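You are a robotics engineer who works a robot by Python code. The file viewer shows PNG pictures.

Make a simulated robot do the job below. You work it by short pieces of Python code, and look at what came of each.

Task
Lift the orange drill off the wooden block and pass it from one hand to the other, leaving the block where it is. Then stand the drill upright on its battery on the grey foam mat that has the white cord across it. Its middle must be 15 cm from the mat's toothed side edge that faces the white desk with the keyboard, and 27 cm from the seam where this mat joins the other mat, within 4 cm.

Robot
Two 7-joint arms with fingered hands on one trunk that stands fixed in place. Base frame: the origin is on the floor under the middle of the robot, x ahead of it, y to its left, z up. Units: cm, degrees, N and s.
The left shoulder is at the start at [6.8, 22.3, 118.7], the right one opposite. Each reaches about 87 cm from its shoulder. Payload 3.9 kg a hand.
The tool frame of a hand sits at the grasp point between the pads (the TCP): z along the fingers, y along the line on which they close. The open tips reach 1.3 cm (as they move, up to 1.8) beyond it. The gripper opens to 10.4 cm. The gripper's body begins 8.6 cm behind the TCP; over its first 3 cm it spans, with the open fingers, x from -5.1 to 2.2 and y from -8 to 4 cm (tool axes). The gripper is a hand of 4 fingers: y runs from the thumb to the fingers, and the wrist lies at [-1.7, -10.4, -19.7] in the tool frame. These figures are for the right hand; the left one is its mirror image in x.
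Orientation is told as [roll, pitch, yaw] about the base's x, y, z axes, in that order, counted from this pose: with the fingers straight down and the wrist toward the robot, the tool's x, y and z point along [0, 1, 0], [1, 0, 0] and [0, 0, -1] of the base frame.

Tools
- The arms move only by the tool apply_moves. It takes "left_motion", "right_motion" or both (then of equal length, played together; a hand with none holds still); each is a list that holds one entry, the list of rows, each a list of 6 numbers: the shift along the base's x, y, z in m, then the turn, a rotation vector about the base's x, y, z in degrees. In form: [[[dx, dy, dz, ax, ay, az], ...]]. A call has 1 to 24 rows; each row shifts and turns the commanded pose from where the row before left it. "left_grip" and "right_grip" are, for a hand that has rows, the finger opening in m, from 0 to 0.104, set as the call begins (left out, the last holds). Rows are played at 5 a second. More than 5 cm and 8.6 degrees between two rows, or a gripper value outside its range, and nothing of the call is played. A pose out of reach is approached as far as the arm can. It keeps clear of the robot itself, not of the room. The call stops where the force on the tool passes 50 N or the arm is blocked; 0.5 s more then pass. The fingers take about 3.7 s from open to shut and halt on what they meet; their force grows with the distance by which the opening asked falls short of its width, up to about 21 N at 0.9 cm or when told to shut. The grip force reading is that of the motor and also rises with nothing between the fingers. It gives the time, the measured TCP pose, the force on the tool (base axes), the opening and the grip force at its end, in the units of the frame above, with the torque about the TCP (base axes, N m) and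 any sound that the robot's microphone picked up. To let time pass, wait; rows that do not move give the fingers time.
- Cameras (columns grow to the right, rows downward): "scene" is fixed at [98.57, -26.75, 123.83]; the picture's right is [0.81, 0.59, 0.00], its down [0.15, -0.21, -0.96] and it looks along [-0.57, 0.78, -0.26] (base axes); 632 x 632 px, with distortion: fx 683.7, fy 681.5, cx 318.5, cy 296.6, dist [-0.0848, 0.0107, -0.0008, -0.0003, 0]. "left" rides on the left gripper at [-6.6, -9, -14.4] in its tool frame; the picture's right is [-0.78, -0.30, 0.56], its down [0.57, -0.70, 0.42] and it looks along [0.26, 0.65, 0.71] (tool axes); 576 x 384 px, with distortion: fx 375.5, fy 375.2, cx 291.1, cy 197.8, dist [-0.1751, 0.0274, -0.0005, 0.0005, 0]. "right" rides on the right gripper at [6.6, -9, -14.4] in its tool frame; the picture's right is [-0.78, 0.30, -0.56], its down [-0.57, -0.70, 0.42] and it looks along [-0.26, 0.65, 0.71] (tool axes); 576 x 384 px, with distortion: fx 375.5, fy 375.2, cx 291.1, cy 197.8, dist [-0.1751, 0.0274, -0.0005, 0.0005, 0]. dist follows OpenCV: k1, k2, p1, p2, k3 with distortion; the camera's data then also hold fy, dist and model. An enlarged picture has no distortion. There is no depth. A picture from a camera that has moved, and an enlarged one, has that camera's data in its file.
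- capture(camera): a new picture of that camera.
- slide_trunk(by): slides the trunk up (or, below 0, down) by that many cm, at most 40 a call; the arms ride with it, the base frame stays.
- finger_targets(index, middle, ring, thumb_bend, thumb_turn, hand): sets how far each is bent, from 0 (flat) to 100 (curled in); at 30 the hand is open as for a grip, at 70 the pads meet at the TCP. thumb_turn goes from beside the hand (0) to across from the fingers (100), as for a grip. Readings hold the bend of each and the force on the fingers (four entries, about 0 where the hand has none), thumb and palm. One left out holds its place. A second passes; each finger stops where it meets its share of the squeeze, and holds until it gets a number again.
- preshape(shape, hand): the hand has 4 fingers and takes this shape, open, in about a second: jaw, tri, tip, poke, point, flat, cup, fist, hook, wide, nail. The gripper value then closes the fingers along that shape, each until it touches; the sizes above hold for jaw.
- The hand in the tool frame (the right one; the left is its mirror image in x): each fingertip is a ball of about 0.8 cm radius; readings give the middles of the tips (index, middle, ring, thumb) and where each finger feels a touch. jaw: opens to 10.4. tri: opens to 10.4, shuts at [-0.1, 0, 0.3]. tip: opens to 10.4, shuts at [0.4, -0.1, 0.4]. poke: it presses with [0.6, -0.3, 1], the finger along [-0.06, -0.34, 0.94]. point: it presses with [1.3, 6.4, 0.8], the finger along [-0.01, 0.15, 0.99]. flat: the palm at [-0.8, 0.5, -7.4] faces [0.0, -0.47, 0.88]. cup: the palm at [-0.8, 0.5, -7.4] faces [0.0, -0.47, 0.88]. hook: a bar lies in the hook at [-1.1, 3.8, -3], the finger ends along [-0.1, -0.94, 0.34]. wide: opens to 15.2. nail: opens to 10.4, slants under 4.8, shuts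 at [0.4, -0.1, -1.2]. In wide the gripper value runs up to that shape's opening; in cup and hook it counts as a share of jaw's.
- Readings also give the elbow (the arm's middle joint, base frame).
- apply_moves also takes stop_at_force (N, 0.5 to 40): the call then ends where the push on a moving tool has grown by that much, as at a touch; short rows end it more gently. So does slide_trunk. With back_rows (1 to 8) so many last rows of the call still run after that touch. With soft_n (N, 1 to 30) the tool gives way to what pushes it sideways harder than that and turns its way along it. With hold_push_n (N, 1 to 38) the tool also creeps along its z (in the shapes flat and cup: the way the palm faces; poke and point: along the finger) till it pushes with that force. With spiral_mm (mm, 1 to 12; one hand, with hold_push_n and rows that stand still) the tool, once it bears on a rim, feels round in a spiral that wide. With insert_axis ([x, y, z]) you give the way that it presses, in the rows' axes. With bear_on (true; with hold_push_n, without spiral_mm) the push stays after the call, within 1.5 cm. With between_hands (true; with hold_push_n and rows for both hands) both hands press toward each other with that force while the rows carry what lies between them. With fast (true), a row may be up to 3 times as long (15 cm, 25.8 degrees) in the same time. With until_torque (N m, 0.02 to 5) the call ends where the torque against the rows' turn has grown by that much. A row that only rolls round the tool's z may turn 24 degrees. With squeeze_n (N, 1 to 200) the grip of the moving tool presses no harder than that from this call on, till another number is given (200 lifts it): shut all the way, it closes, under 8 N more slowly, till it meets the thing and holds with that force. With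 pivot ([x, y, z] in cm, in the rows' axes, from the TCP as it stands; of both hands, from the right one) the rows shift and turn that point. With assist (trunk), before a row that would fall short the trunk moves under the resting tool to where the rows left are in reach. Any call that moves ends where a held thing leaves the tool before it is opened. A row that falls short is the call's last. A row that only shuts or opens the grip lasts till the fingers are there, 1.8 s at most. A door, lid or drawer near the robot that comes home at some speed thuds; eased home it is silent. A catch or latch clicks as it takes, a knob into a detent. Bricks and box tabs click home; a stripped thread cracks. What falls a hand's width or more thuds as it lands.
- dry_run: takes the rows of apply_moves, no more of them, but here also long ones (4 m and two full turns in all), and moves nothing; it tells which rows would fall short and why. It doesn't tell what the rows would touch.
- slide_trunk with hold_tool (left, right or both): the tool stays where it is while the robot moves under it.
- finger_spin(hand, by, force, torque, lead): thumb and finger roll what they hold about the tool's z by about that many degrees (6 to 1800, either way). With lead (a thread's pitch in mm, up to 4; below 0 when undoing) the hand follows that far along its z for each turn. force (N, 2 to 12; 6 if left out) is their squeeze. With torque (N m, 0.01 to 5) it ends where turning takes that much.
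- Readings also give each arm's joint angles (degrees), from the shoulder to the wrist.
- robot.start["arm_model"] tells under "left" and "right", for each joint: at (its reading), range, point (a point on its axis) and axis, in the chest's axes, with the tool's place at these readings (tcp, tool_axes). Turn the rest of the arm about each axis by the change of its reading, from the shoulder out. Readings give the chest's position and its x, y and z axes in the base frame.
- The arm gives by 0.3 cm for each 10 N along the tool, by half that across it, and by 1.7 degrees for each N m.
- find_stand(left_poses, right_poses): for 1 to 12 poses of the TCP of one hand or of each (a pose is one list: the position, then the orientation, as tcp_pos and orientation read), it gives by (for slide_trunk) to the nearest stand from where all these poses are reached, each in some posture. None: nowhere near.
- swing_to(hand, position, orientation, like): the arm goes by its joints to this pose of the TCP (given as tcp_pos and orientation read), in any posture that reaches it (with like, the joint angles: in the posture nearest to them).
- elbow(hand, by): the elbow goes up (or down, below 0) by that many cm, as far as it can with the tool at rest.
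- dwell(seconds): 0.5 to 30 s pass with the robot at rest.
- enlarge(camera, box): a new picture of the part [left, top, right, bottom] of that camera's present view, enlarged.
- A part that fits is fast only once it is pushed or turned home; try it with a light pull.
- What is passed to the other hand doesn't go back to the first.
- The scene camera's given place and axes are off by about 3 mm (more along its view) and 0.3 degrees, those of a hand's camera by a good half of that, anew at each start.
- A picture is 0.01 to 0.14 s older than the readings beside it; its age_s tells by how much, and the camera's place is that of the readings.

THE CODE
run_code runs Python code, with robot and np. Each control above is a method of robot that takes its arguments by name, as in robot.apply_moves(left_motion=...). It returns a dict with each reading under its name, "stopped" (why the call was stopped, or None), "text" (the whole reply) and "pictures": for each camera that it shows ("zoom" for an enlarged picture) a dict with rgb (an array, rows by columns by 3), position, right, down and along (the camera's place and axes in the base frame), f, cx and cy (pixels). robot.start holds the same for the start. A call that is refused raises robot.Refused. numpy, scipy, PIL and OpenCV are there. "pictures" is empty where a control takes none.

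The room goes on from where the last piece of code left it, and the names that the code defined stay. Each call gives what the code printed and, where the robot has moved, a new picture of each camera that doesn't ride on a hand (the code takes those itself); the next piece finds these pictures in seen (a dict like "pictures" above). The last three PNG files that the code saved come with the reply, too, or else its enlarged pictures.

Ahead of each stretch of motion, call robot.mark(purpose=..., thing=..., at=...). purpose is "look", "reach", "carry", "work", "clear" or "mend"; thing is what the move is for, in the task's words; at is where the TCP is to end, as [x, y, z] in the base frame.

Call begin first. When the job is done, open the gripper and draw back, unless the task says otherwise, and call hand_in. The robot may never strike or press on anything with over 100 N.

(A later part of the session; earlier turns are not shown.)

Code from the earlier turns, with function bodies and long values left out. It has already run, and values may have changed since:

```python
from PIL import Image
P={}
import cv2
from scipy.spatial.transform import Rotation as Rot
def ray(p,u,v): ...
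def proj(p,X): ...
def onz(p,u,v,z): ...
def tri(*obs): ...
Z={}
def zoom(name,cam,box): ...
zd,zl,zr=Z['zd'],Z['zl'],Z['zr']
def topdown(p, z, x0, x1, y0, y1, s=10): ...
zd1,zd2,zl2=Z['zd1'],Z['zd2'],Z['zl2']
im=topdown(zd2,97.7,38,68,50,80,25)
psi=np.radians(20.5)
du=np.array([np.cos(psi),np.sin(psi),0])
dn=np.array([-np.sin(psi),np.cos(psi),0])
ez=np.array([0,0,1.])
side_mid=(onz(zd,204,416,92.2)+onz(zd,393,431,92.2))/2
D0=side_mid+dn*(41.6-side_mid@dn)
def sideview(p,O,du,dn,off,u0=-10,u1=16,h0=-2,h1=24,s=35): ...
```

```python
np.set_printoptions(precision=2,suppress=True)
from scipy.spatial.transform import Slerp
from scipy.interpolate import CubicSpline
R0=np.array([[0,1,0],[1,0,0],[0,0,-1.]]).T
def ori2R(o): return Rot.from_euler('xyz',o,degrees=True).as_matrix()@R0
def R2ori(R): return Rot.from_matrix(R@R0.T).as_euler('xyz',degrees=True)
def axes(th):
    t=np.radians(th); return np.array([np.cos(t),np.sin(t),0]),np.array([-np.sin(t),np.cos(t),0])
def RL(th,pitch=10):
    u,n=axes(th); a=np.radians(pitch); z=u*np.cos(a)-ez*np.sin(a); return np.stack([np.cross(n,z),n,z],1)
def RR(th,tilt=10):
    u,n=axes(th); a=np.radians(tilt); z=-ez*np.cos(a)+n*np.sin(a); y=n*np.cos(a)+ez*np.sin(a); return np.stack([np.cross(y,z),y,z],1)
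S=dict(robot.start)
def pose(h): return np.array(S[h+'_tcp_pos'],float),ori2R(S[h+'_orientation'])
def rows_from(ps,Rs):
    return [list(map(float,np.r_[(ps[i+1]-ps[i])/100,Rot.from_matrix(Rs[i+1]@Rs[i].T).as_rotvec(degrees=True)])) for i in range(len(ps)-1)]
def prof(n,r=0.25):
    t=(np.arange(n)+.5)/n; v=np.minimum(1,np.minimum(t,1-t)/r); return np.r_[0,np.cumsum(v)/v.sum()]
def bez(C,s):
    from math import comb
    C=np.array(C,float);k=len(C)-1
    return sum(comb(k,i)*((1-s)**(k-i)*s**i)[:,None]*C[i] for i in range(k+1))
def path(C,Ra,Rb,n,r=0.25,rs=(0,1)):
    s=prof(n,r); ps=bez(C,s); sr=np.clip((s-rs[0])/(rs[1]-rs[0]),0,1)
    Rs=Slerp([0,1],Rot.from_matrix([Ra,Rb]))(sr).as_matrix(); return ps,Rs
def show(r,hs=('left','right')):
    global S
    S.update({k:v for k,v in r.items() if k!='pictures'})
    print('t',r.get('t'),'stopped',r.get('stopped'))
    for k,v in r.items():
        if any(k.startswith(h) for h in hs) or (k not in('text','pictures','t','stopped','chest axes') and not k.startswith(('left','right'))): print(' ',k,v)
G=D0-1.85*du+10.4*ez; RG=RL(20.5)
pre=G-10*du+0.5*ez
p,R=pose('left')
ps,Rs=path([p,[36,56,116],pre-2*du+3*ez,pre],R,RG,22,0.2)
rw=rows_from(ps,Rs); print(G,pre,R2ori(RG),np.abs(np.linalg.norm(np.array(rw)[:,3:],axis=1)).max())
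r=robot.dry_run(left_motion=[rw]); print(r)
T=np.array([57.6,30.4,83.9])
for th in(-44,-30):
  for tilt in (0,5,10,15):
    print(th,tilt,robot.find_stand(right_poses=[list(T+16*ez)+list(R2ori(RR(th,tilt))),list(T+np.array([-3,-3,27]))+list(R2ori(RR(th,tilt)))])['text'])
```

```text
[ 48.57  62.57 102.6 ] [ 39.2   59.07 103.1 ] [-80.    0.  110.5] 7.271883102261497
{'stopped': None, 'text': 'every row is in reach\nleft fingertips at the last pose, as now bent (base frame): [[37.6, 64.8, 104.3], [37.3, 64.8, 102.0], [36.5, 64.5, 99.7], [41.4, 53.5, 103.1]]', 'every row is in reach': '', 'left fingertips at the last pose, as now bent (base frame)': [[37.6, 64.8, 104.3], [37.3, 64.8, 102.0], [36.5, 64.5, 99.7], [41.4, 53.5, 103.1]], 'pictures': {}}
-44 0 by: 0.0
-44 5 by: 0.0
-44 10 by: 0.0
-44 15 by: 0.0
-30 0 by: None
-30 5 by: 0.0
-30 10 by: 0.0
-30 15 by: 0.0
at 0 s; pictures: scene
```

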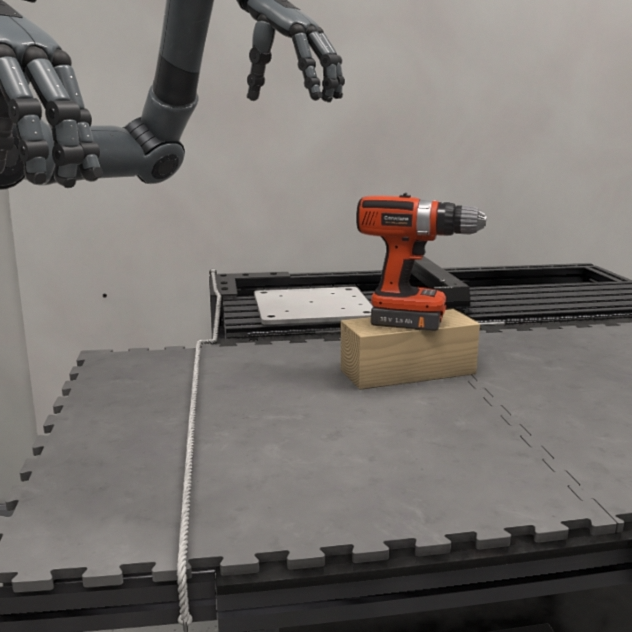

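```python
AM=robot.start['arm_model']
def fk(h,q):
    m=AM[h]; Rm=np.eye(3); t=np.zeros(3); pts=[]
    for i in range(7):
        a=np.array(m['axis'][i]); a=a/np.linalg.norm(a); c=np.array(m['point'][i])
        pts.append(Rm@c+t)
        Ri=Rot.from_rotvec(a*np.radians(q[i]-m['at'][i])).as_matrix()
        t=t+Rm@(c-Ri@c); Rm=Rm@Ri
    ch=np.array(S['chest position'])
    return Rm@np.array(m['tcp'])+t+ch, Rm@np.array(m['tool_axes']).T, np.array(pts)+ch
def ikstep(h,q,p,R):
    q=np.array(q,float)
    for it in range(15):
        p0,Ra,_=fk(h,q); e=np.r_[p-p0,20*Rot.from_matrix(R@Ra.T).as_rotvec()]
        if np.linalg.norm(e)<0.01:break
        J=np.zeros((6,7))
        for i in range(7):
            d=q.copy();d[i]+=0.1;p1,Rb,_=fk(h,d);J[:,i]=np.r_[p1-p0,20*Rot.from_matrix(Rb@Ra.T).as_rotvec()]/0.1
        q+=J.T@np.linalg.solve(J@J.T+1e-4*np.eye(6),e)
    return q
q=S['left_joint angles']
tips=np.array(S['left_fingertips'])
def dseg(X,a,b):
    t=np.clip((X-a)@(b-a)/((b-a)@(b-a)),0,1); return np.linalg.norm(X-a-t[:,None]*(b-a),axis=1)
for p_,R_ in list(zip(ps,Rs)):
    q=ikstep('left',q,p_,R_); pts=fk('left',q)[2]
    X=p_+tips@R_.T
    print(p_,q.round(0),'elb',pts[3].round(0),'wr',pts[5].round(0),'clr',(dseg(X,D0-7*du+16.5*ez,D0+10*du+16.5*ez).min()-4).round(1))
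th=-40; uh,nh=axes(th)
H0=np.array([54.5,28.5,96.2]); GH=H0-1.85*uh+10.4*ez
pp=[ps[0],ps[8],ps[15],pre,G,G+4*ez,GH,GH-12*uh]; RRs=[Rs[0],Rs[8],Rs[15],RG,RG,RG,RL(th),RL(th)]
print(robot.dry_run(left_motion=[rows_from(pp,RRs)])['text'])
for i in range(3,7):
    a,b=path([pp[i],pp[i+1]],RRs[i],RRs[i+1],10)
    for p_,R_ in zip(a,b): q=ikstep('left',q,p_,R_)
    pts=fk('left',q)[2];print(p_,q.round(0),'elb',pts[3].round(0),'wr',pts[5].round(0))
zoom('zf','scene',[190,240,350,370]); zoom('zf2','left',[60,290,240,384])
```

```text
[ 38.53  48.92 125.74] [  -6.   82.   60.  114.   93. -107.   17.] elb [  7.  51. 117.] wr [ 28.  51. 145.] clr 15.0
[ 38.48  49.06 125.55] [  -7.   81.   60.  115.   92. -107.   17.] elb [  7.  51. 117.] wr [ 28.  51. 145.] clr 14.8
[ 38.34  49.46 124.99] [  -7.   79.   61.  116.   90. -106.   18.] elb [  7.  51. 115.] wr [ 27.  51. 144.] clr 14.1
[ 38.13  50.1  124.05] [  -8.   75.   62.  118.   88. -105.   20.] elb [  6.  51. 114.] wr [ 26.  52. 143.] clr 13.0
[ 37.87  50.96 122.73] [  -9.   70.   64.  121.   84. -103.   22.] elb [  5.  50. 111.] wr [ 25.  53. 141.] clr 11.4
[ 37.6   51.97 121.09] [ -11.   63.   65.  125.   80. -100.   24.] elb [  4.  49. 108.] wr [ 23.  53. 138.] clr 9.6
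[ 37.4   52.89 119.46] [-12.  57.  66. 128.  75. -97.  27.] elb [  3.  48. 105.] wr [ 21.  54. 135.] clr 7.8
[ 37.25  53.73 117.87] [-13.  50.  65. 131.  70. -93.  29.] elb [  3.  46. 103.] wr [ 20.  54. 132.] clr 6.2
[ 37.17  54.5  116.3 ] [-14.  44.  65. 134.  65. -89.  32.] elb [  2.  44. 100.] wr [ 19.  54. 129.] clr 4.9
[ 37.13  55.19 114.78] [-15.  38.  63. 136.  60. -85.  34.] elb [ 1. 42. 98.] wr [ 18.  53. 127.] clr 3.7
[ 37.15  55.82 113.31] [-15.  31.  61. 138.  54. -80.  37.] elb [ 1. 39. 96.] wr [ 18.  53. 124.] clr 2.7
[ 37.21  56.39 111.89] [-15.  25.  59. 140.  47. -76.  40.] elb [ 1. 37. 94.] wr [ 17.  52. 121.] clr 1.8
[ 37.32  56.89 110.54] [-14.  19.  57. 141.  41. -71.  43.] elb [ 1. 34. 93.] wr [ 17.  51. 118.] clr 1.3
[ 37.46  57.33 109.27] [-12.  13.  54. 142.  33. -67.  46.] elb [ 2. 31. 91.] wr [ 17.  50. 116.] clr 1.0
[ 37.64  57.72 108.07] [-10.   6.  52. 142.  26. -63.  49.] elb [ 3. 28. 90.] wr [ 18.  49. 114.] clr 0.9
[ 37.85  58.06 106.96] [ -8.   0.  50. 141.  19. -58.  52.] elb [ 5. 25. 90.] wr [ 18.  48. 112.] clr 1.1
[ 38.09  58.35 105.95] [ -4.  -6.  49. 140.  11. -54.  55.] elb [ 7. 21. 90.] wr [ 19.  47. 110.] clr 1.7
[ 38.36  58.59 105.04] [ -0. -12.  49. 139.   4. -49.  58.] elb [ 9. 18. 90.] wr [ 20.  46. 108.] clr 2.4
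[ 38.64  58.8  104.24] [  5. -18.  51. 138.  -3. -45.  62.] elb [11. 16. 91.] wr [ 22.  45. 107.] clr 3.2
[ 38.88  58.93 103.69] [  9. -22.  52. 136.  -9. -41.  66.] elb [13. 14. 91.] wr [ 23.  44. 106.] clr 3.8
[ 39.05  59.01 103.35] [ 13. -24.  54. 135. -13. -38.  69.] elb [14. 12. 92.] wr [ 24.  43. 105.] clr 4.2
[ 39.16  59.05 103.16] [ 15. -26.  56. 134. -16. -36.  71.] elb [15. 11. 93.] wr [ 24.  43. 105.] clr 4.5
[ 39.2   59.07 103.1 ] [ 16. -26.  56. 134. -17. -36.  72.] elb [15. 11. 93.] wr [ 24.  42. 105.] clr 4.6
every row is in reach
left fingertips at the last pose, as now bent (base frame): [[48.1, 41.6, 107.8], [47.9, 41.9, 105.5], [47.3, 42.4, 103.2], [40.1, 32.8, 106.7]]
[ 48.57  62.57 102.6 ] [ 31. -17.  61. 114. -27. -30.  77.] elb [22. 15. 95.] wr [ 34.  46. 104.]
[ 48.57  62.57 106.6 ] [ 33. -15.  60. 117. -29. -37.  76.] elb [23. 16. 95.] wr [ 34.  46. 108.]
[ 53.08  29.69 106.6 ] [  3. -25.  23. 142.  21. -65.  45.] elb [11. 11. 92.] wr [ 31.  34. 108.]
[ 43.89  37.4  106.6 ] [ -5. -16.  43. 150.  48. -73.  46.] elb [ 7. 16. 90.] wr [ 22.  42. 108.]
zf (632, 632, 3) {'position': array([ 98.57, -26.75, 123.83]), 'right': array([0.81, 0.59, 0.  ]), 'down': array([ 0.15, -0.21, -0.96]), 'along': array([-0.57,  0.78, -0.26]), 'f': 2690.8, 'cx': 507.7, 'cy': 282.4, 'age_s': 0.031}
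zf2 (384, 576, 3) {'position': array([ 29.6 ,  42.46, 140.12]), 'right': array([-0.3 , -0.78, -0.56]), 'down': array([-0.7 ,  0.57, -0.42]), 'along': array([ 0.65,  0.26, -0.71]), 'f': 1016.2, 'cx': 716.3, 'cy': -223.8, 'age_s': 0.019}
at 0 s; pictures: scene, zf.png, zf2.png
```

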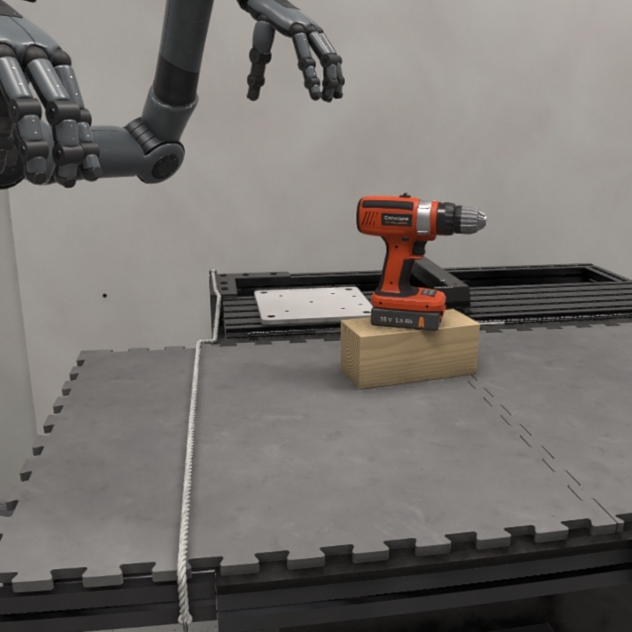

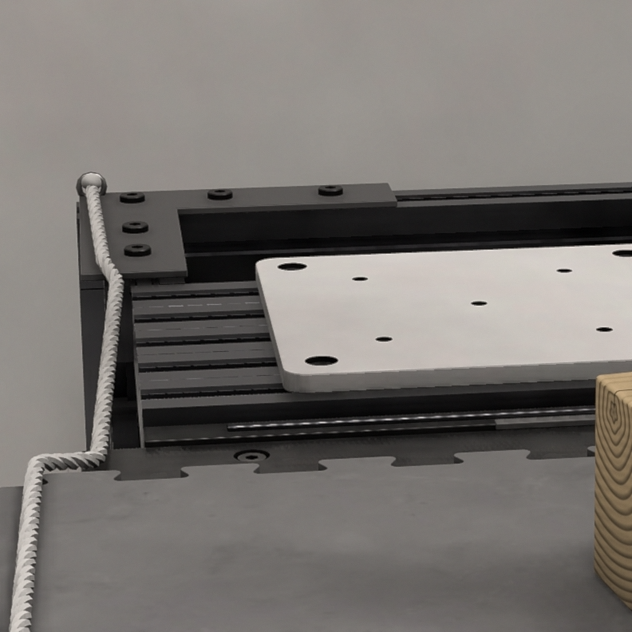

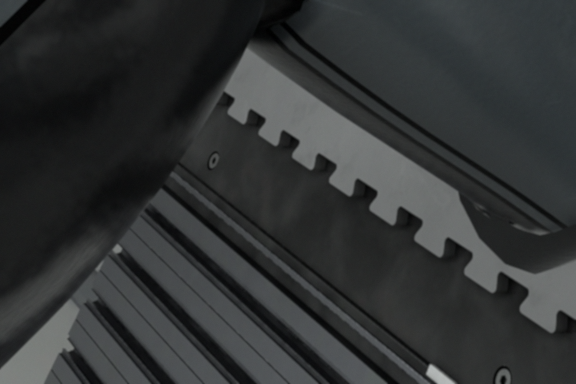

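```python
pre=G-10.5*du+0.3*ez
robot.mark(purpose='reach',thing='orange drill',at=[float(v) for v in G])
show(robot.slide_trunk(by=8))
p,R=pose('left')
ps,Rs=path([p,[35,52,120],pre-5*du+1.5*ez,pre],R,RG,24,0.2,rs=(0,0.9))
q=S['left_joint angles']
for p_,R_ in list(zip(ps,Rs))[::2]:
    q=ikstep('left',q,p_,R_); pts=fk('left',q)[2]
    X=p_+tips@R_.T
    print(p_,q.round(0),'elb',pts[3].round(0),'wr',pts[5].round(0),'clr',(dseg(X,D0-7*du+16.5*ez,D0+10*du+16.5*ez).min()-4).round(1))
rw=rows_from(ps,Rs); print(np.linalg.norm(np.array(rw)[:,3:],axis=1).max(),np.linalg.norm(np.array(rw)[:,:3],axis=1).max())
print(robot.dry_run(left_motion=[rw])['text'])
```

```text
t 1.6 stopped None
  left_tcp_pos [38.59, 48.96, 133.85]
  left_orientation [-0.2, 0.0, -0.1]
  left_force [0.3, 1.2, -0.1]
  left_torque [-0.02, -0.01, -0.01]
  left_opening 10.35
  left_grip_force 0.1
  left_shape jaw
  left_bend [30.0, 30.0, 30.0, 30.0, 98.0]
  left_finger forces [0.1, 0.1, 0.1, 0.0, 0.0, 0.0]
  left_fingertips [[-1.2, 5.85, 0.26], [1.02, 5.97, 0.44], [3.49, 6.05, -0.02], [0.02, -6.0, 0.01]]
  left_joint angles [-6.7, 81.8, 59.9, 114.2, 92.5, -106.8, 16.7]
  left_elbow [7.03, 51.43, 125.02]
  right_tcp_pos [49.0, 3.75, 127.3]
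  right_orientation [0.0, 0.0, 0.0]
  right_force [-0.3, -0.6, -0.2]
  right_torque [-0.01, -0.01, 0.01]
  right_opening 10.37
  right_grip_force 0.1
  right_shape jaw
  right_bend [30.0, 30.0, 30.0, 30.0, 98.0]
  right_finger forces [0.1, 0.1, 0.0, 0.0, 0.1, 0.0]
  right_fingertips [[1.18, 5.93, 0.29], [-1.08, 5.99, 0.4], [-3.45, 6.04, 0.03], [0.01, -5.98, 0.08]]
  right_joint angles [99.1, 45.5, -55.2, 98.8, -106.6, 99.9, -109.6]
  right_elbow [35.1, -31.05, 138.12]
  trunk travel left (down, up) [-71.9, 22.1]
  chest position [0.03, 0.1, 126.7]
[ 38.59  48.96 133.85] [  -7.   82.   60.  114.   93. -107.   17.] elb [  7.  51. 125.] wr [ 28.  51. 153.] clr 22.5
[ 38.36  49.16 132.95] [  -7.   79.   61.  117.   91. -106.   19.] elb [  7.  51. 124.] wr [ 27.  51. 152.] clr 21.6
[ 37.72  49.8  130.22] [ -10.   69.   64.  124.   85. -103.   23.] elb [  5.  50. 119.] wr [ 25.  51. 148.] clr 18.9
[ 36.87  50.86 125.97] [-14.  54.  65. 133.  75. -97.  28.] elb [  3.  47. 112.] wr [ 21.  52. 142.] clr 14.6
[ 36.2   52.02 121.67] [-17.  38.  63. 141.  63. -88.  31.] elb [ -0.  42. 106.] wr [ 18.  51. 135.] clr 10.5
[ 35.75  53.22 117.56] [-19.  22.  59. 145.  51. -77.  34.] elb [ -2.  35. 102.] wr [ 16.  50. 128.] clr 7.0
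[ 35.56  54.41 113.74] [-19.   6.  53. 146.  39. -66.  36.] elb [-1. 28. 99.] wr [ 15.  49. 122.] clr 4.5
[ 35.63  55.56 110.33] [-15.  -8.  50. 144.  28. -54.  39.] elb [ 1. 21. 98.] wr [ 16.  47. 116.] clr 3.4
[ 36.    56.63 107.42] [ -9. -19.  50. 141.  18. -43.  43.] elb [ 5. 15. 99.] wr [ 17.  45. 111.] clr 3.2
[ 36.67  57.59 105.13] [  1. -28.  55. 136.   8. -33.  51.] elb [  9.  11. 100.] wr [ 20.  43. 108.] clr 4.2
[ 37.64  58.36 103.6 ] [ 14. -34.  63. 130.  -3. -24.  60.] elb [ 14.   8. 102.] wr [ 23.  42. 105.] clr 5.3
[ 38.43  58.77 103.02] [ 16. -32.  64. 128.  -3. -23.  60.] elb [ 14.   9. 102.] wr [ 24.  42. 105.] clr 5.0
[ 38.73  58.89 102.9 ] [ 16. -32.  64. 127.  -4. -23.  60.] elb [ 15.   9. 102.] wr [ 24.  42. 105.] clr 4.9
7.4162814073677445 0.02294307456276848
every row is in reach
left fingertips at the last pose, as now bent (base frame): [[37.1, 64.6, 104.0], [36.7, 64.6, 101.7], [36.0, 64.3, 99.4], [40.8, 53.3, 102.8]]
at 2 s; pictures: scene
```

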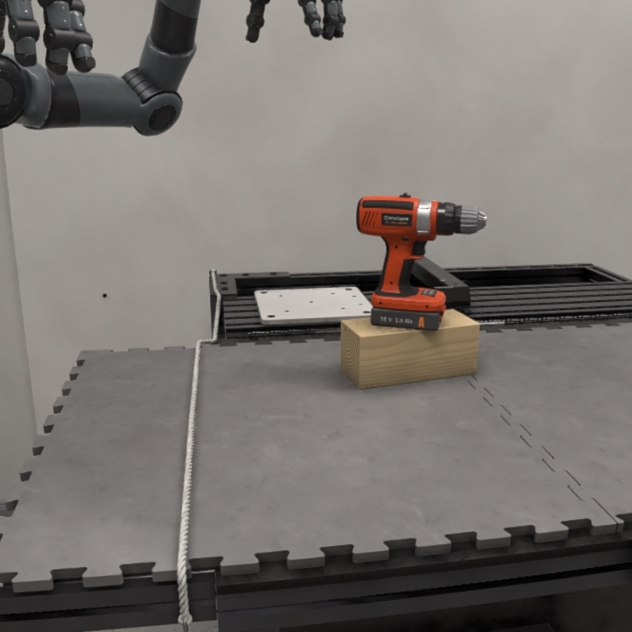

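```python
def caps(*cs,k=2):
    for c in cs:
        p=robot.capture(camera=c)['pictures'][c]; P[c]=p
        Image.fromarray(p['rgb']).resize((p['rgb'].shape[1]*k,p['rgb'].shape[0]*k),Image.LANCZOS).save(f'{c}.png')
P0=dict(P)
robot.mark(purpose='reach',thing='orange drill',at=[float(v) for v in pre])
show(robot.apply_moves(left_motion=[rw],left_grip=0.08),('left',))
caps('left')
zoom('z1','scene',[200,160,500,400])
```

```text
t 6.9 stopped None
  left_tcp_pos [38.64, 58.9, 102.85]
  left_orientation [-79.8, 0.0, 110.4]
  left_force [-0.2, 0.7, 0.2]
  left_torque [0.02, 0.0, -0.03]
  left_opening 8.16
  left_grip_force 0.1
  left_shape jaw
  left_bend [39.0, 39.0, 39.0, 38.0, 98.0]
  left_finger forces [0.0, 0.0, 0.0, 0.0, 0.0, 0.1]
  left_fingertips [[-1.03, 4.71, 0.38], [1.09, 4.8, 0.37], [3.45, 4.82, -0.03], [0.07, -4.87, 0.29]]
  left_joint angles [88.7, -0.2, 140.6, 131.2, 30.1, -63.1, -25.1]
  left_elbow [37.27, 16.03, 123.98]
  left joints allow a turn about the tool's z of [360.0, -250.0]
  trunk travel left (down, up) [-71.9, 22.1]
  chest position [0.02, 0.09, 126.69]
z1 (632, 632, 3) {'position': array([ 98.57, -26.75, 123.83]), 'right': array([0.81, 0.59, 0.  ]), 'down': array([ 0.15, -0.21, -0.96]), 'along': array([-0.57,  0.78, -0.26]), 'f': 1429.1, 'cx': 248.9, 'cy': 351.0, 'age_s': 0.02}
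at 7 s; pictures: scene, left.png, z1.png
```

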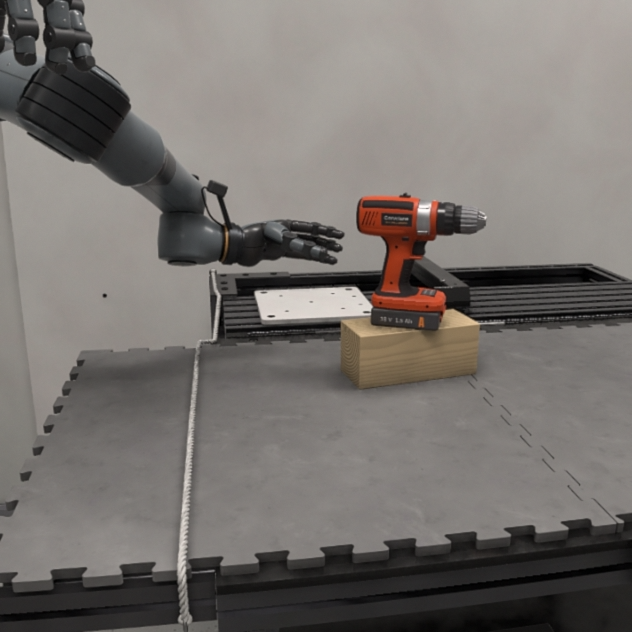

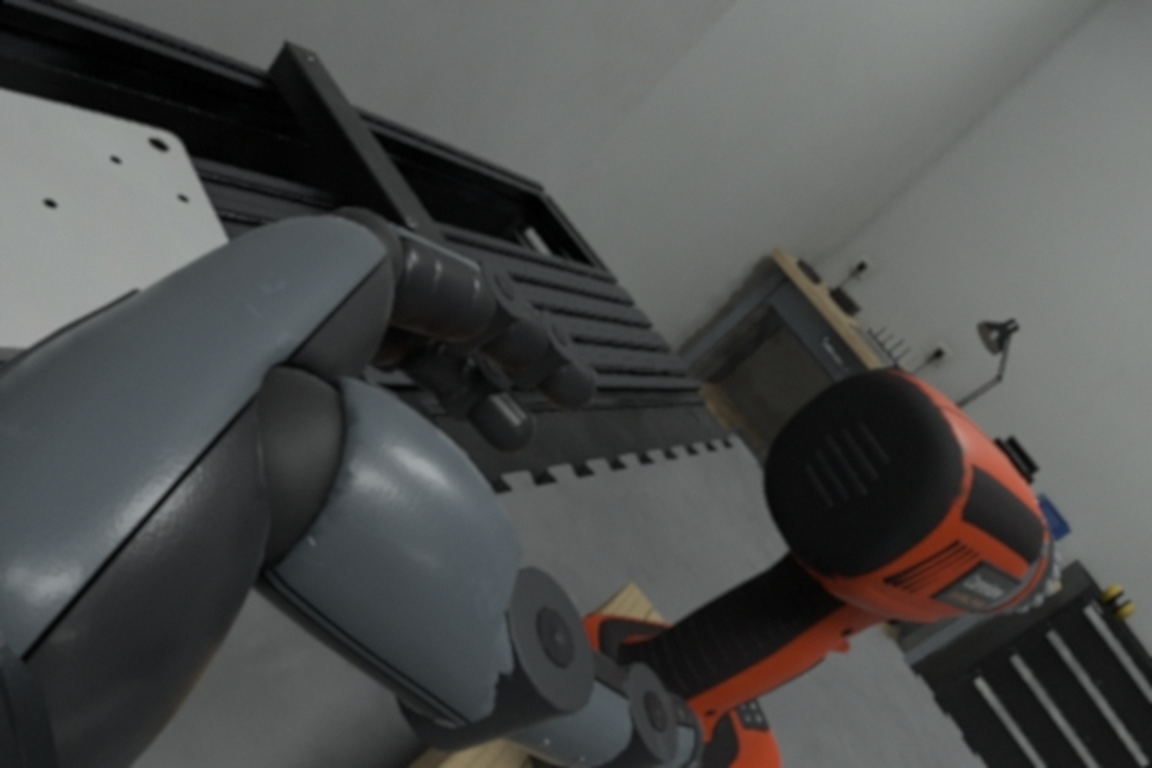

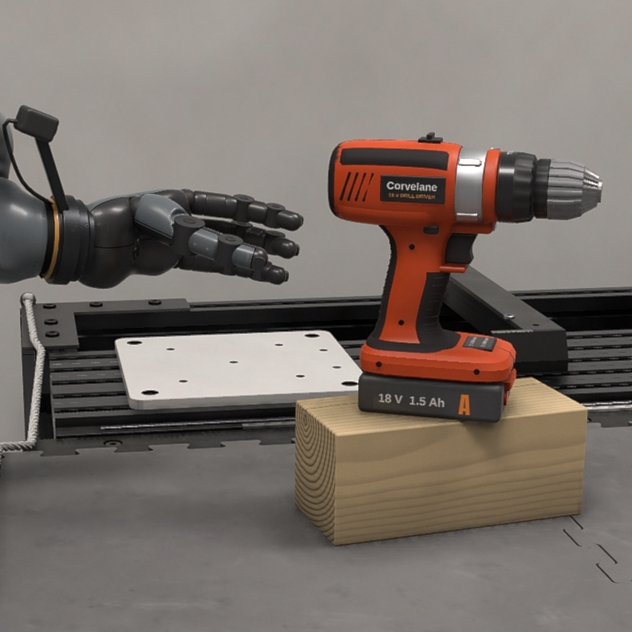

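```python
zl3=zoom('zl3','left',[290,170,560,384])
def dl(X): X=np.array(X)-D0; return np.array([X@du,X@dn,X[2]])
L=P['left']
def h2(u,v): return (u/2-.25,v/2-.25)
for nm,a,b in [('screw low',(zd2,208,304),(L,*h2(710,714))),('screw up',(zd2,237,99),(L,*h2(847,632))),('gear top',(zd1,232,183),(L,*h2(1024,452)))]:
    X,e=tri(a,b); print(nm,dl(X),e)
z1=Z['z1']; im=z1['rgb'].copy(); p,R=pose('left')
for uv in proj(z1,p+np.array(S['left_fingertips'])@R.T): cv2.circle(im,tuple(np.round(uv).astype(int)),10,(0,255,0),1)
Image.fromarray(im[100:400,100:500]).resize((1200,900),Image.LANCZOS).save('a.png')
im=cv2.resize(zl3['rgb'],None,fx=2,fy=2,interpolation=cv2.INTER_CUBIC)
for u,h in [(-8.3,16.3),(-8.2,17.5),(-8.2,15),(-3.4,12),(-3.6,10),(-3.9,8),(-4.3,6),(-1,20)]:
    uv=proj(zl3,D0+u*du+h*ez)[0]*2+.5; cv2.circle(im,tuple(np.round(uv).astype(int)),3,(0,255,0),-1)
Image.fromarray(im).save('b.png')
```

```text
zl3 (384, 576, 3) {'position': array([ 29.65,  45.92, 111.86]), 'right': array([ 0.75, -0.04,  0.66]), 'down': array([ 0.54, -0.55, -0.64]), 'along': array([ 0.39,  0.84, -0.39]), 'f': 573.3, 'cx': 46.1, 'cy': 46.9, 'age_s': 0.042}
screw low [-2.53 -1.77  6.19] [0.26, 0.26]
screw up [-1.88 -1.74 11.72] [0.26, 0.26]
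gear top [-0.95 -0.02 19.53] [0.32, 0.32]
at 7 s; pictures: zl3.png, a.png, b.png
```

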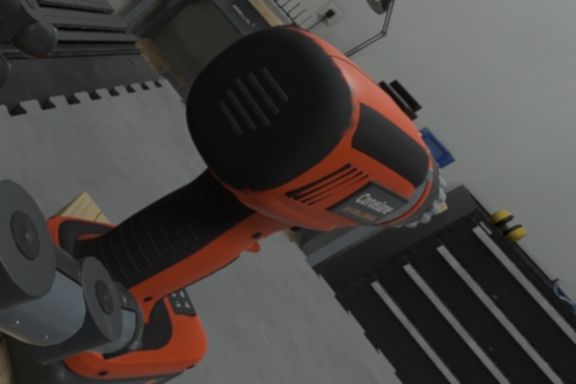

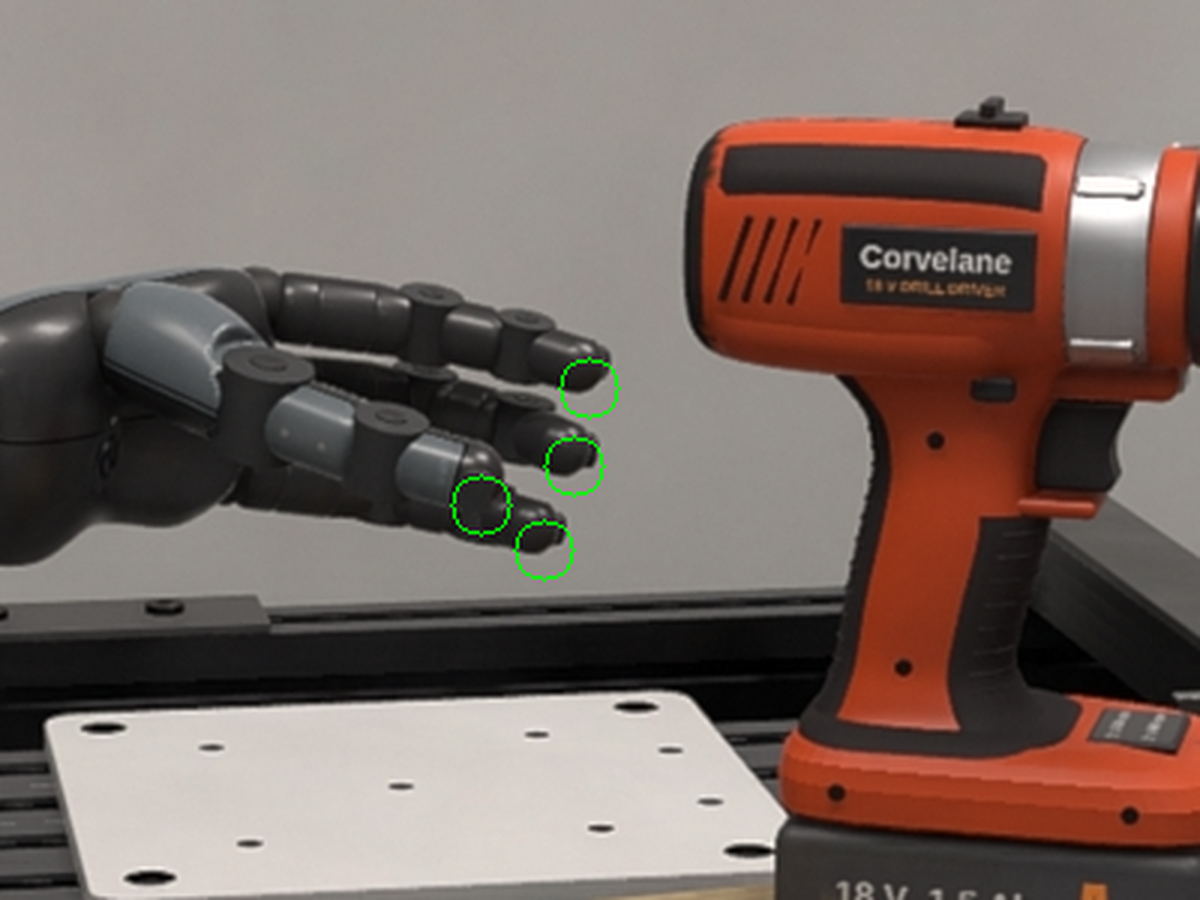

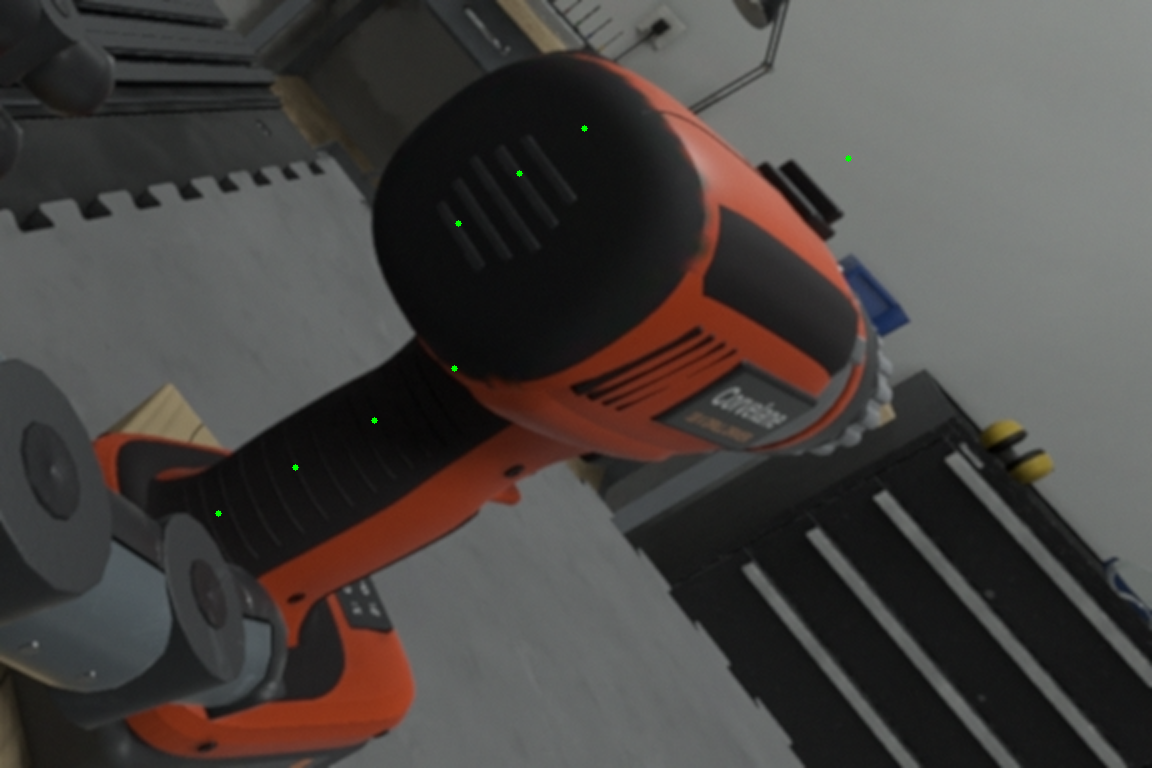

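```python
D1=D0-0.1*dn-0.5*ez
G=D1-1.65*du+10.3*ez
def jac(h,q):
    p0,Ra,_=fk(h,q);J=np.zeros((6,7))
    for i in range(7):
        d=q.copy();d[i]+=0.1;p1,Rb,_=fk(h,d);J[:,i]=np.r_[p1-p0,20*Rot.from_matrix(Rb@Ra.T).as_rotvec()]/0.1
    return J
def goto(h,q,p,R):
    p0,Ra,_=fk(h,q); a,b=path([p0,p],Ra,R,12)
    for p_,R_ in zip(a,b): q=ikstep(h,q,p_,R_)
    return q
def manifold(h,q,p,R,N=14,step=25,sg=-1):
    q=goto(h,np.array(q,float),p,R); prev=None
    for k in range(N):
        pts=fk(h,q)[2]; rg=np.array(AM[h]['range']); m=np.minimum(q-rg[:,0],rg[:,1]-q).min()
        print('  ',q.round(0),'elb',pts[3].round(0),'margin',round(m))
        for j in range(5):
            n=np.linalg.svd(jac(h,q))[2][-1]
            if prev is None: n*=sg*np.sign(n[2])
            elif n@prev<0: n=-n
            prev=n; q=ikstep(h,q+n*step/5,p,R)
q=S['left_joint angles']
print(fk('left',q)[0],S['left_tcp_pos'])
for nm,p_,R_ in [('grasp',G,RG),('lift',G+6*ez,RG),('H-40',np.array([55,31,108.]),RL(-40)),('H-20',np.array([55,31,108.]),RL(-20))]:
    print(nm); manifold('left',q,p_,R_,N=11)
```

```text
[ 38.62  58.97 102.85] [38.64, 58.9, 102.85]
grasp
   [ 89.   3. 137. 113.  30. -48. -33.] elb [ 38.  18. 125.] margin 10
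   [ 80.  -7. 125. 113.  29. -40. -18.] elb [ 36.  14. 119.] margin 16
   [ 69. -15. 113. 113.  24. -33.  -3.] elb [ 33.  13. 114.] margin 8
   [ 59. -19. 101. 112.  17. -27.  13.] elb [ 30.  12. 110.] margin 4
   [ 49. -21.  89. 110.   7. -23.  30.] elb [ 27.  12. 107.] margin 2
   [ 41. -22.  80. 108.  -5. -19.  48.] elb [ 25.  13. 105.] margin 1
   [ 33. -21.  71. 106. -17. -17.  66.] elb [ 22.  13. 103.] margin 2
   [ 26. -19.  64. 103. -30. -16.  84.] elb [ 20.  15. 102.] margin 4
   [ 18. -16.  57. 101. -42. -16. 103.] elb [ 17.  16. 100.] margin 7
   [ 10. -11.  48.  99. -52. -19. 122.] elb [14. 19. 99.] margin 12
   [  0.  -3.  37.  98. -57. -25. 139.] elb [10. 23. 98.] margin 20
lift
   [ 97.   4. 133. 119.  20. -48. -29.] elb [ 38.  17. 129.] margin 14
   [ 87.  -7. 122. 119.  17. -41. -13.] elb [ 36.  14. 123.] margin 16
   [ 77. -14. 111. 118.  11. -35.   3.] elb [ 34.  12. 118.] margin 9
   [ 66. -19.  99. 117.   4. -31.  20.] elb [ 32.  11. 113.] margin 4
   [ 55. -21.  88. 115.  -5. -28.  37.] elb [ 29.  12. 109.] margin 2
   [ 44. -21.  77. 114. -14. -26.  54.] elb [ 26.  12. 106.] margin 2
   [ 34. -19.  67. 112. -24. -26.  71.] elb [ 23.  14. 103.] margin 4
   [ 23. -16.  56. 110. -33. -27.  89.] elb [ 19.  16. 101.] margin 7
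   [ 12. -10.  46. 108. -40. -29. 106.] elb [15. 19. 99.] margin 13
   [  2.  -1.  36. 107. -44. -34. 123.] elb [11. 24. 98.] margin 22
   [ -7.  11.  26. 107. -44. -41. 139.] elb [ 6. 29. 98.] margin 33
H-40
   [100. -24. 133. 130.  10. -92. -22.] elb [ 32.   5. 126.] margin -1
   [ 87. -34. 120. 132.  17. -88. -11.] elb [ 29.   3. 120.] margin -11
   [ 73. -40. 104. 133.  22. -84.  -2.] elb [ 26.   2. 116.] margin -17
   [ 57. -43.  87. 134.  25. -79.   5.] elb [ 23.   2. 112.] margin -20
   [ 41. -43.  70. 134.  26. -75.  12.] elb [ 20.   3. 109.] margin -20
   [ 25. -40.  53. 134.  28. -70.  19.] elb [ 17.   5. 105.] margin -17
   [ 10. -33.  38. 134.  30. -64.  28.] elb [ 13.   8. 102.] margin -10
   [ -2. -22.  25. 133.  31. -55.  39.] elb [ 9. 13. 99.] margin 1
   [-10.  -9.  15. 132.  30. -46.  53.] elb [ 5. 19. 98.] margin 12
   [-15.   5.   8. 131.  25. -37.  69.] elb [ 2. 25. 98.] margin 13
   [-18.  17.   3. 130.  17. -29.  87.] elb [  0.  31. 100.] margin 14
H-20
   [118. -29. 153. 136.  21. -68. -30.] elb [ 29.   0. 131.] margin -6
   [109. -43. 142. 137.  23. -61. -17.] elb [ 25.  -2. 125.] margin -20
   [ 96. -53. 127. 138.  22. -55.  -7.] elb [ 21.  -3. 121.] margin -30
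   [ 80. -57. 109. 138.  21. -52.  -1.] elb [ 19.  -3. 118.] margin -34
   [ 64. -59.  92. 138.  18. -49.   5.] elb [ 18.  -3. 116.] margin -36
   [ 48. -59.  74. 138.  16. -47.  10.] elb [ 16.  -2. 114.] margin -36
   [ 32. -58.  56. 137.  13. -44.  15.] elb [ 15.  -2. 112.] margin -35
   [ 16. -55.  39. 136.  10. -42.  23.] elb [ 13.  -1. 110.] margin -32
   [  3. -48.  23. 134.   5. -38.  34.] elb [ 10.   2. 107.] margin -25
   [ -7. -39.  12. 132.  -2. -34.  50.] elb [  8.   5. 104.] margin -16
   [-12. -28.   5. 130. -11. -32.  68.] elb [  5.   9. 101.] margin -5
at 7 s; pictures: none, as the robot has not moved
```

```python
p,R=pose('left'); pr,Rr=pose('right')
for th,H0 in [(-40,np.array([56,30,96.5])),(-45,np.array([57,31,96.5])),(-55,np.array([57,31,96.5]))]:
    uh,nh=axes(th); GH=H0-1.65*uh+10.3*ez; RT=RR(th,12); GT=H0+16*ez
    pp=[p,G,G+5*ez,G+5*ez+np.array([2,-8,0]),GH,GH,GH,GH-12*uh]; RRs=[R,RG,RG,RL(-25),RL(th),RL(th),RL(th),RL(th)]
    qq=[pr]*5+[GT-8*RT[:,2],GT,GT]; QQ=[Rr]*5+[RT]*3
    print(th,robot.dry_run(left_motion=[rows_from(pp,RRs)])['text'])
    print(robot.dry_run(left_motion=[rows_from(pp,RRs)],right_motion=[rows_from(qq,QQ)])['text']);print()
```

```text
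-40 left hand would fall short: row 4 (row 4: the arm would meet the robot's body; short by 0.3 cm and 0.0 degrees; another posture of the arm reaches the last pose; with assist the robot looks for a place from which the rows are in reach)
left fingertips at the last pose, as now bent (base frame): [[49.0, 42.0, 107.8], [48.8, 42.3, 105.6], [48.2, 42.8, 103.4], [42.6, 34.8, 106.7]]
left hand would fall short: row 4, 5, 6 (row 4: the arm would meet the robot's body; short by 0.3 cm and 0.0 degrees; another posture of the arm reaches the last pose; with assist the robot looks for a place from which the rows are in reach)
left fingertips at the last pose, as now bent (base frame): [[49.0, 42.0, 107.8], [48.8, 42.3, 105.6], [48.2, 42.8, 103.4], [42.6, 34.8, 106.7]]
right fingertips at the last pose, as now bent (base frame): [[58.8, 35.1, 113.5], [60.7, 33.7, 113.4], [62.5, 32.1, 113.8], [52.3, 25.4, 111.2]]

-45 every row is in reach
left fingertips at the last pose, as now bent (base frame): [[51.1, 43.6, 107.8], [50.9, 43.9, 105.6], [50.3, 44.5, 103.4], [44.1, 37.0, 106.7]]
every row is in reach
left fingertips at the last pose, as now bent (base frame): [[51.1, 43.6, 107.8], [50.9, 43.9, 105.6], [50.3, 44.5, 103.4], [44.1, 37.0, 106.7]]
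right fingertips at the last pose, as now bent (base frame): [[60.3, 35.8, 113.5], [62.0, 34.3, 113.4], [63.6, 32.5, 113.8], [52.9, 26.7, 111.2]]

-55 every row is in reach
left fingertips at the last pose, as now bent (base frame): [[53.4, 44.4, 107.8], [53.2, 44.8, 105.6], [52.8, 45.4, 103.4], [45.4, 39.1, 106.7]]
every row is in reach
left fingertips at the last pose, as now bent (base frame): [[53.4, 44.4, 107.8], [53.2, 44.8, 105.6], [52.8, 45.4, 103.4], [45.4, 39.1, 106.7]]
right fingertips at the last pose, as now bent (base frame): [[61.1, 35.2, 113.5], [62.5, 33.4, 113.4], [63.8, 31.4, 113.8], [52.2, 27.5, 111.2]]
at 7 s; pictures: scene
```

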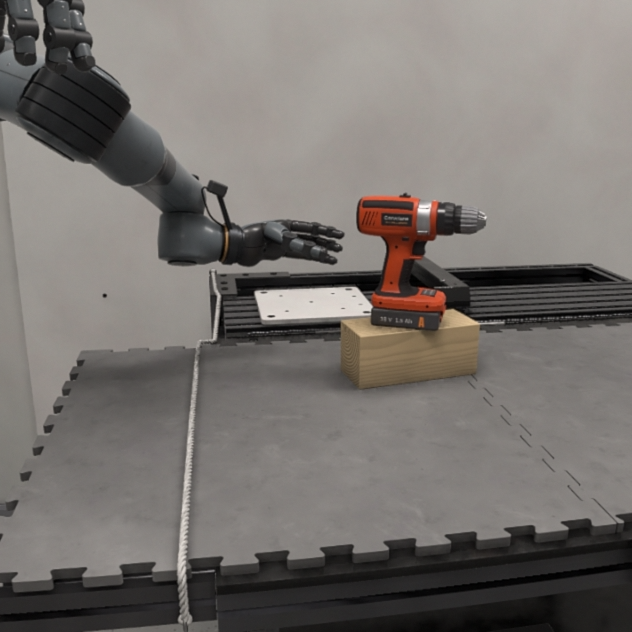

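```python
p,R=pose('left')
ps,Rs=path([p,G],R,RG,8,0.3)
robot.mark(purpose='reach',thing='orange drill',at=[float(v) for v in G])
show(robot.apply_moves(left_motion=[rows_from(ps,Rs)],left_grip=0.065),('left',))
caps('left')
zoom('z1','scene',[310,170,500,360])
```

```text
t 8.9 stopped None
  left_tcp_pos [48.84, 62.45, 101.93]
  left_orientation [-79.8, 0.0, 110.4]
  left_force [-0.3, -0.2, 0.2]
  left_torque [0.05, -0.01, -0.03]
  left_opening 6.32
  left_grip_force 0.1
  left_shape jaw
  left_bend [45.0, 45.0, 45.0, 47.0, 99.0]
  left_finger forces [0.0, 0.1, 0.1, 0.0, 0.0, 0.0]
  left_fingertips [[-1.01, 3.98, 0.35], [1.1, 3.95, 0.37], [3.28, 4.14, -0.03], [-0.03, -4.17, 0.22]]
  left_joint angles [88.7, 3.3, 136.3, 113.0, 29.6, -48.3, -32.4]
  left_elbow [37.97, 17.72, 124.54]
  left joints allow a turn about the tool's z of [360.0, -200.0]
  trunk travel left (down, up) [-71.9, 22.1]
  chest position [0.02, 0.07, 126.65]
z1 (632, 632, 3) {'position': array([ 98.57, -26.75, 123.83]), 'right': array([0.81, 0.59, 0.  ]), 'down': array([ 0.15, -0.21, -0.96]), 'along': array([-0.57,  0.78, -0.26]), 'f': 2248.8, 'cx': 28.8, 'cy': 421.1, 'age_s': 0.045}
at 9 s; pictures: scene, left.png, z1.png
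```

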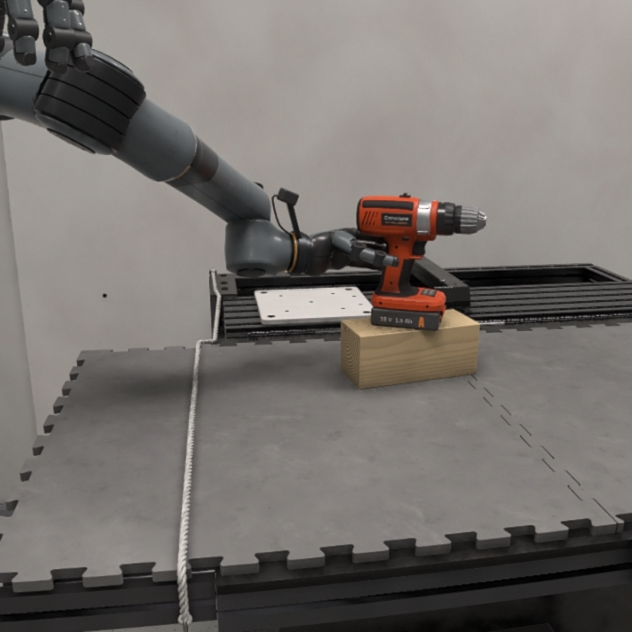

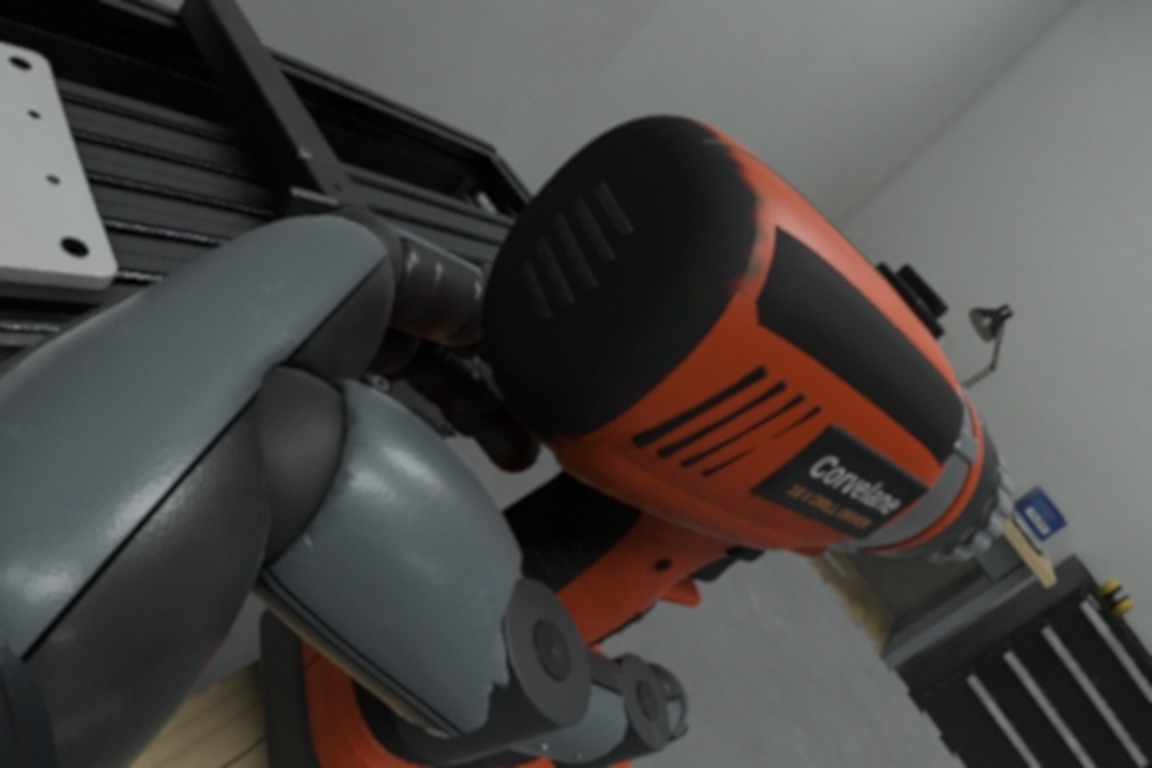

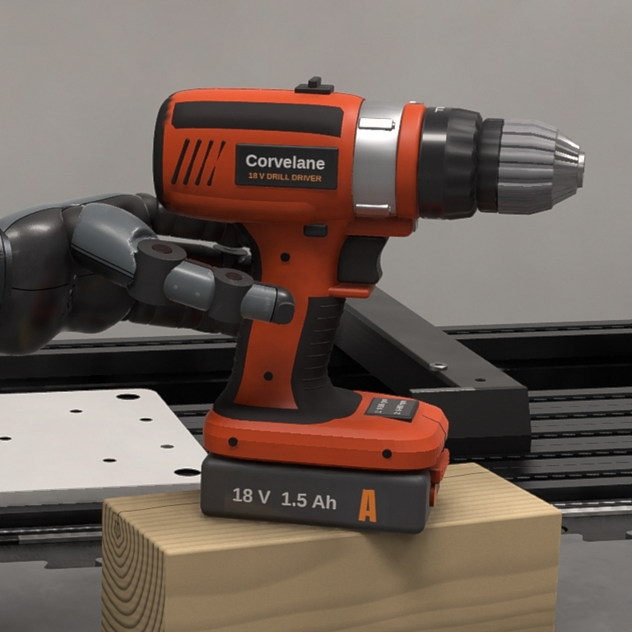

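```python
Lbefore=P['left']; Lbefore_pose=pose('left')
show(robot.apply_moves(left_motion=[[[0]*6]*2],left_grip=0.0),('left',))
caps('left')
zoom('z1','scene',[310,170,500,360])
```

```text
t 11.1 stopped None
  left_tcp_pos [48.83, 62.46, 101.93]
  left_orientation [-79.8, -0.1, 110.4]
  left_force [-0.1, 1.9, 0.3]
  left_mean force [-0.09, 0.56, 0.01]
  left_torque [0.01, 0.02, 0.04]
  left_opening 2.88
  left_grip_force 21.5
  left_shape jaw
  left_bend [60.0, 59.0, 59.0, 60.0, 100.0]
  left_finger forces [11.5, 6.4, 2.5, 0.1, 19.5, 0.0]
  left_fingertips [[-0.86, 2.09, 0.42], [1.13, 2.22, 0.37], [3.15, 2.2, 0.03], [-0.04, -2.45, 0.11]]
  left_touch [[-0.85, 1.63, 0.41], [1.2, 1.57, 0.43], [3.09, 1.72, 0.08], [0.02, -1.8, 0.18]]
  left_joint angles [88.7, 3.3, 136.3, 113.1, 29.6, -48.3, -32.4]
  left_elbow [37.97, 17.72, 124.54]
  left joints allow a turn about the tool's z of [360.0, -200.0]
  trunk travel left (down, up) [-71.9, 22.1]
  chest position [0.02, 0.09, 126.65]
z1 (632, 632, 3) {'position': array([ 98.57, -26.75, 123.83]), 'right': array([0.81, 0.59, 0.  ]), 'down': array([ 0.15, -0.21, -0.96]), 'along': array([-0.57,  0.78, -0.26]), 'f': 2248.8, 'cx': 28.8, 'cy': 421.1, 'age_s': 0.033}
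at 11 s; pictures: scene, left.png, z1.png
```

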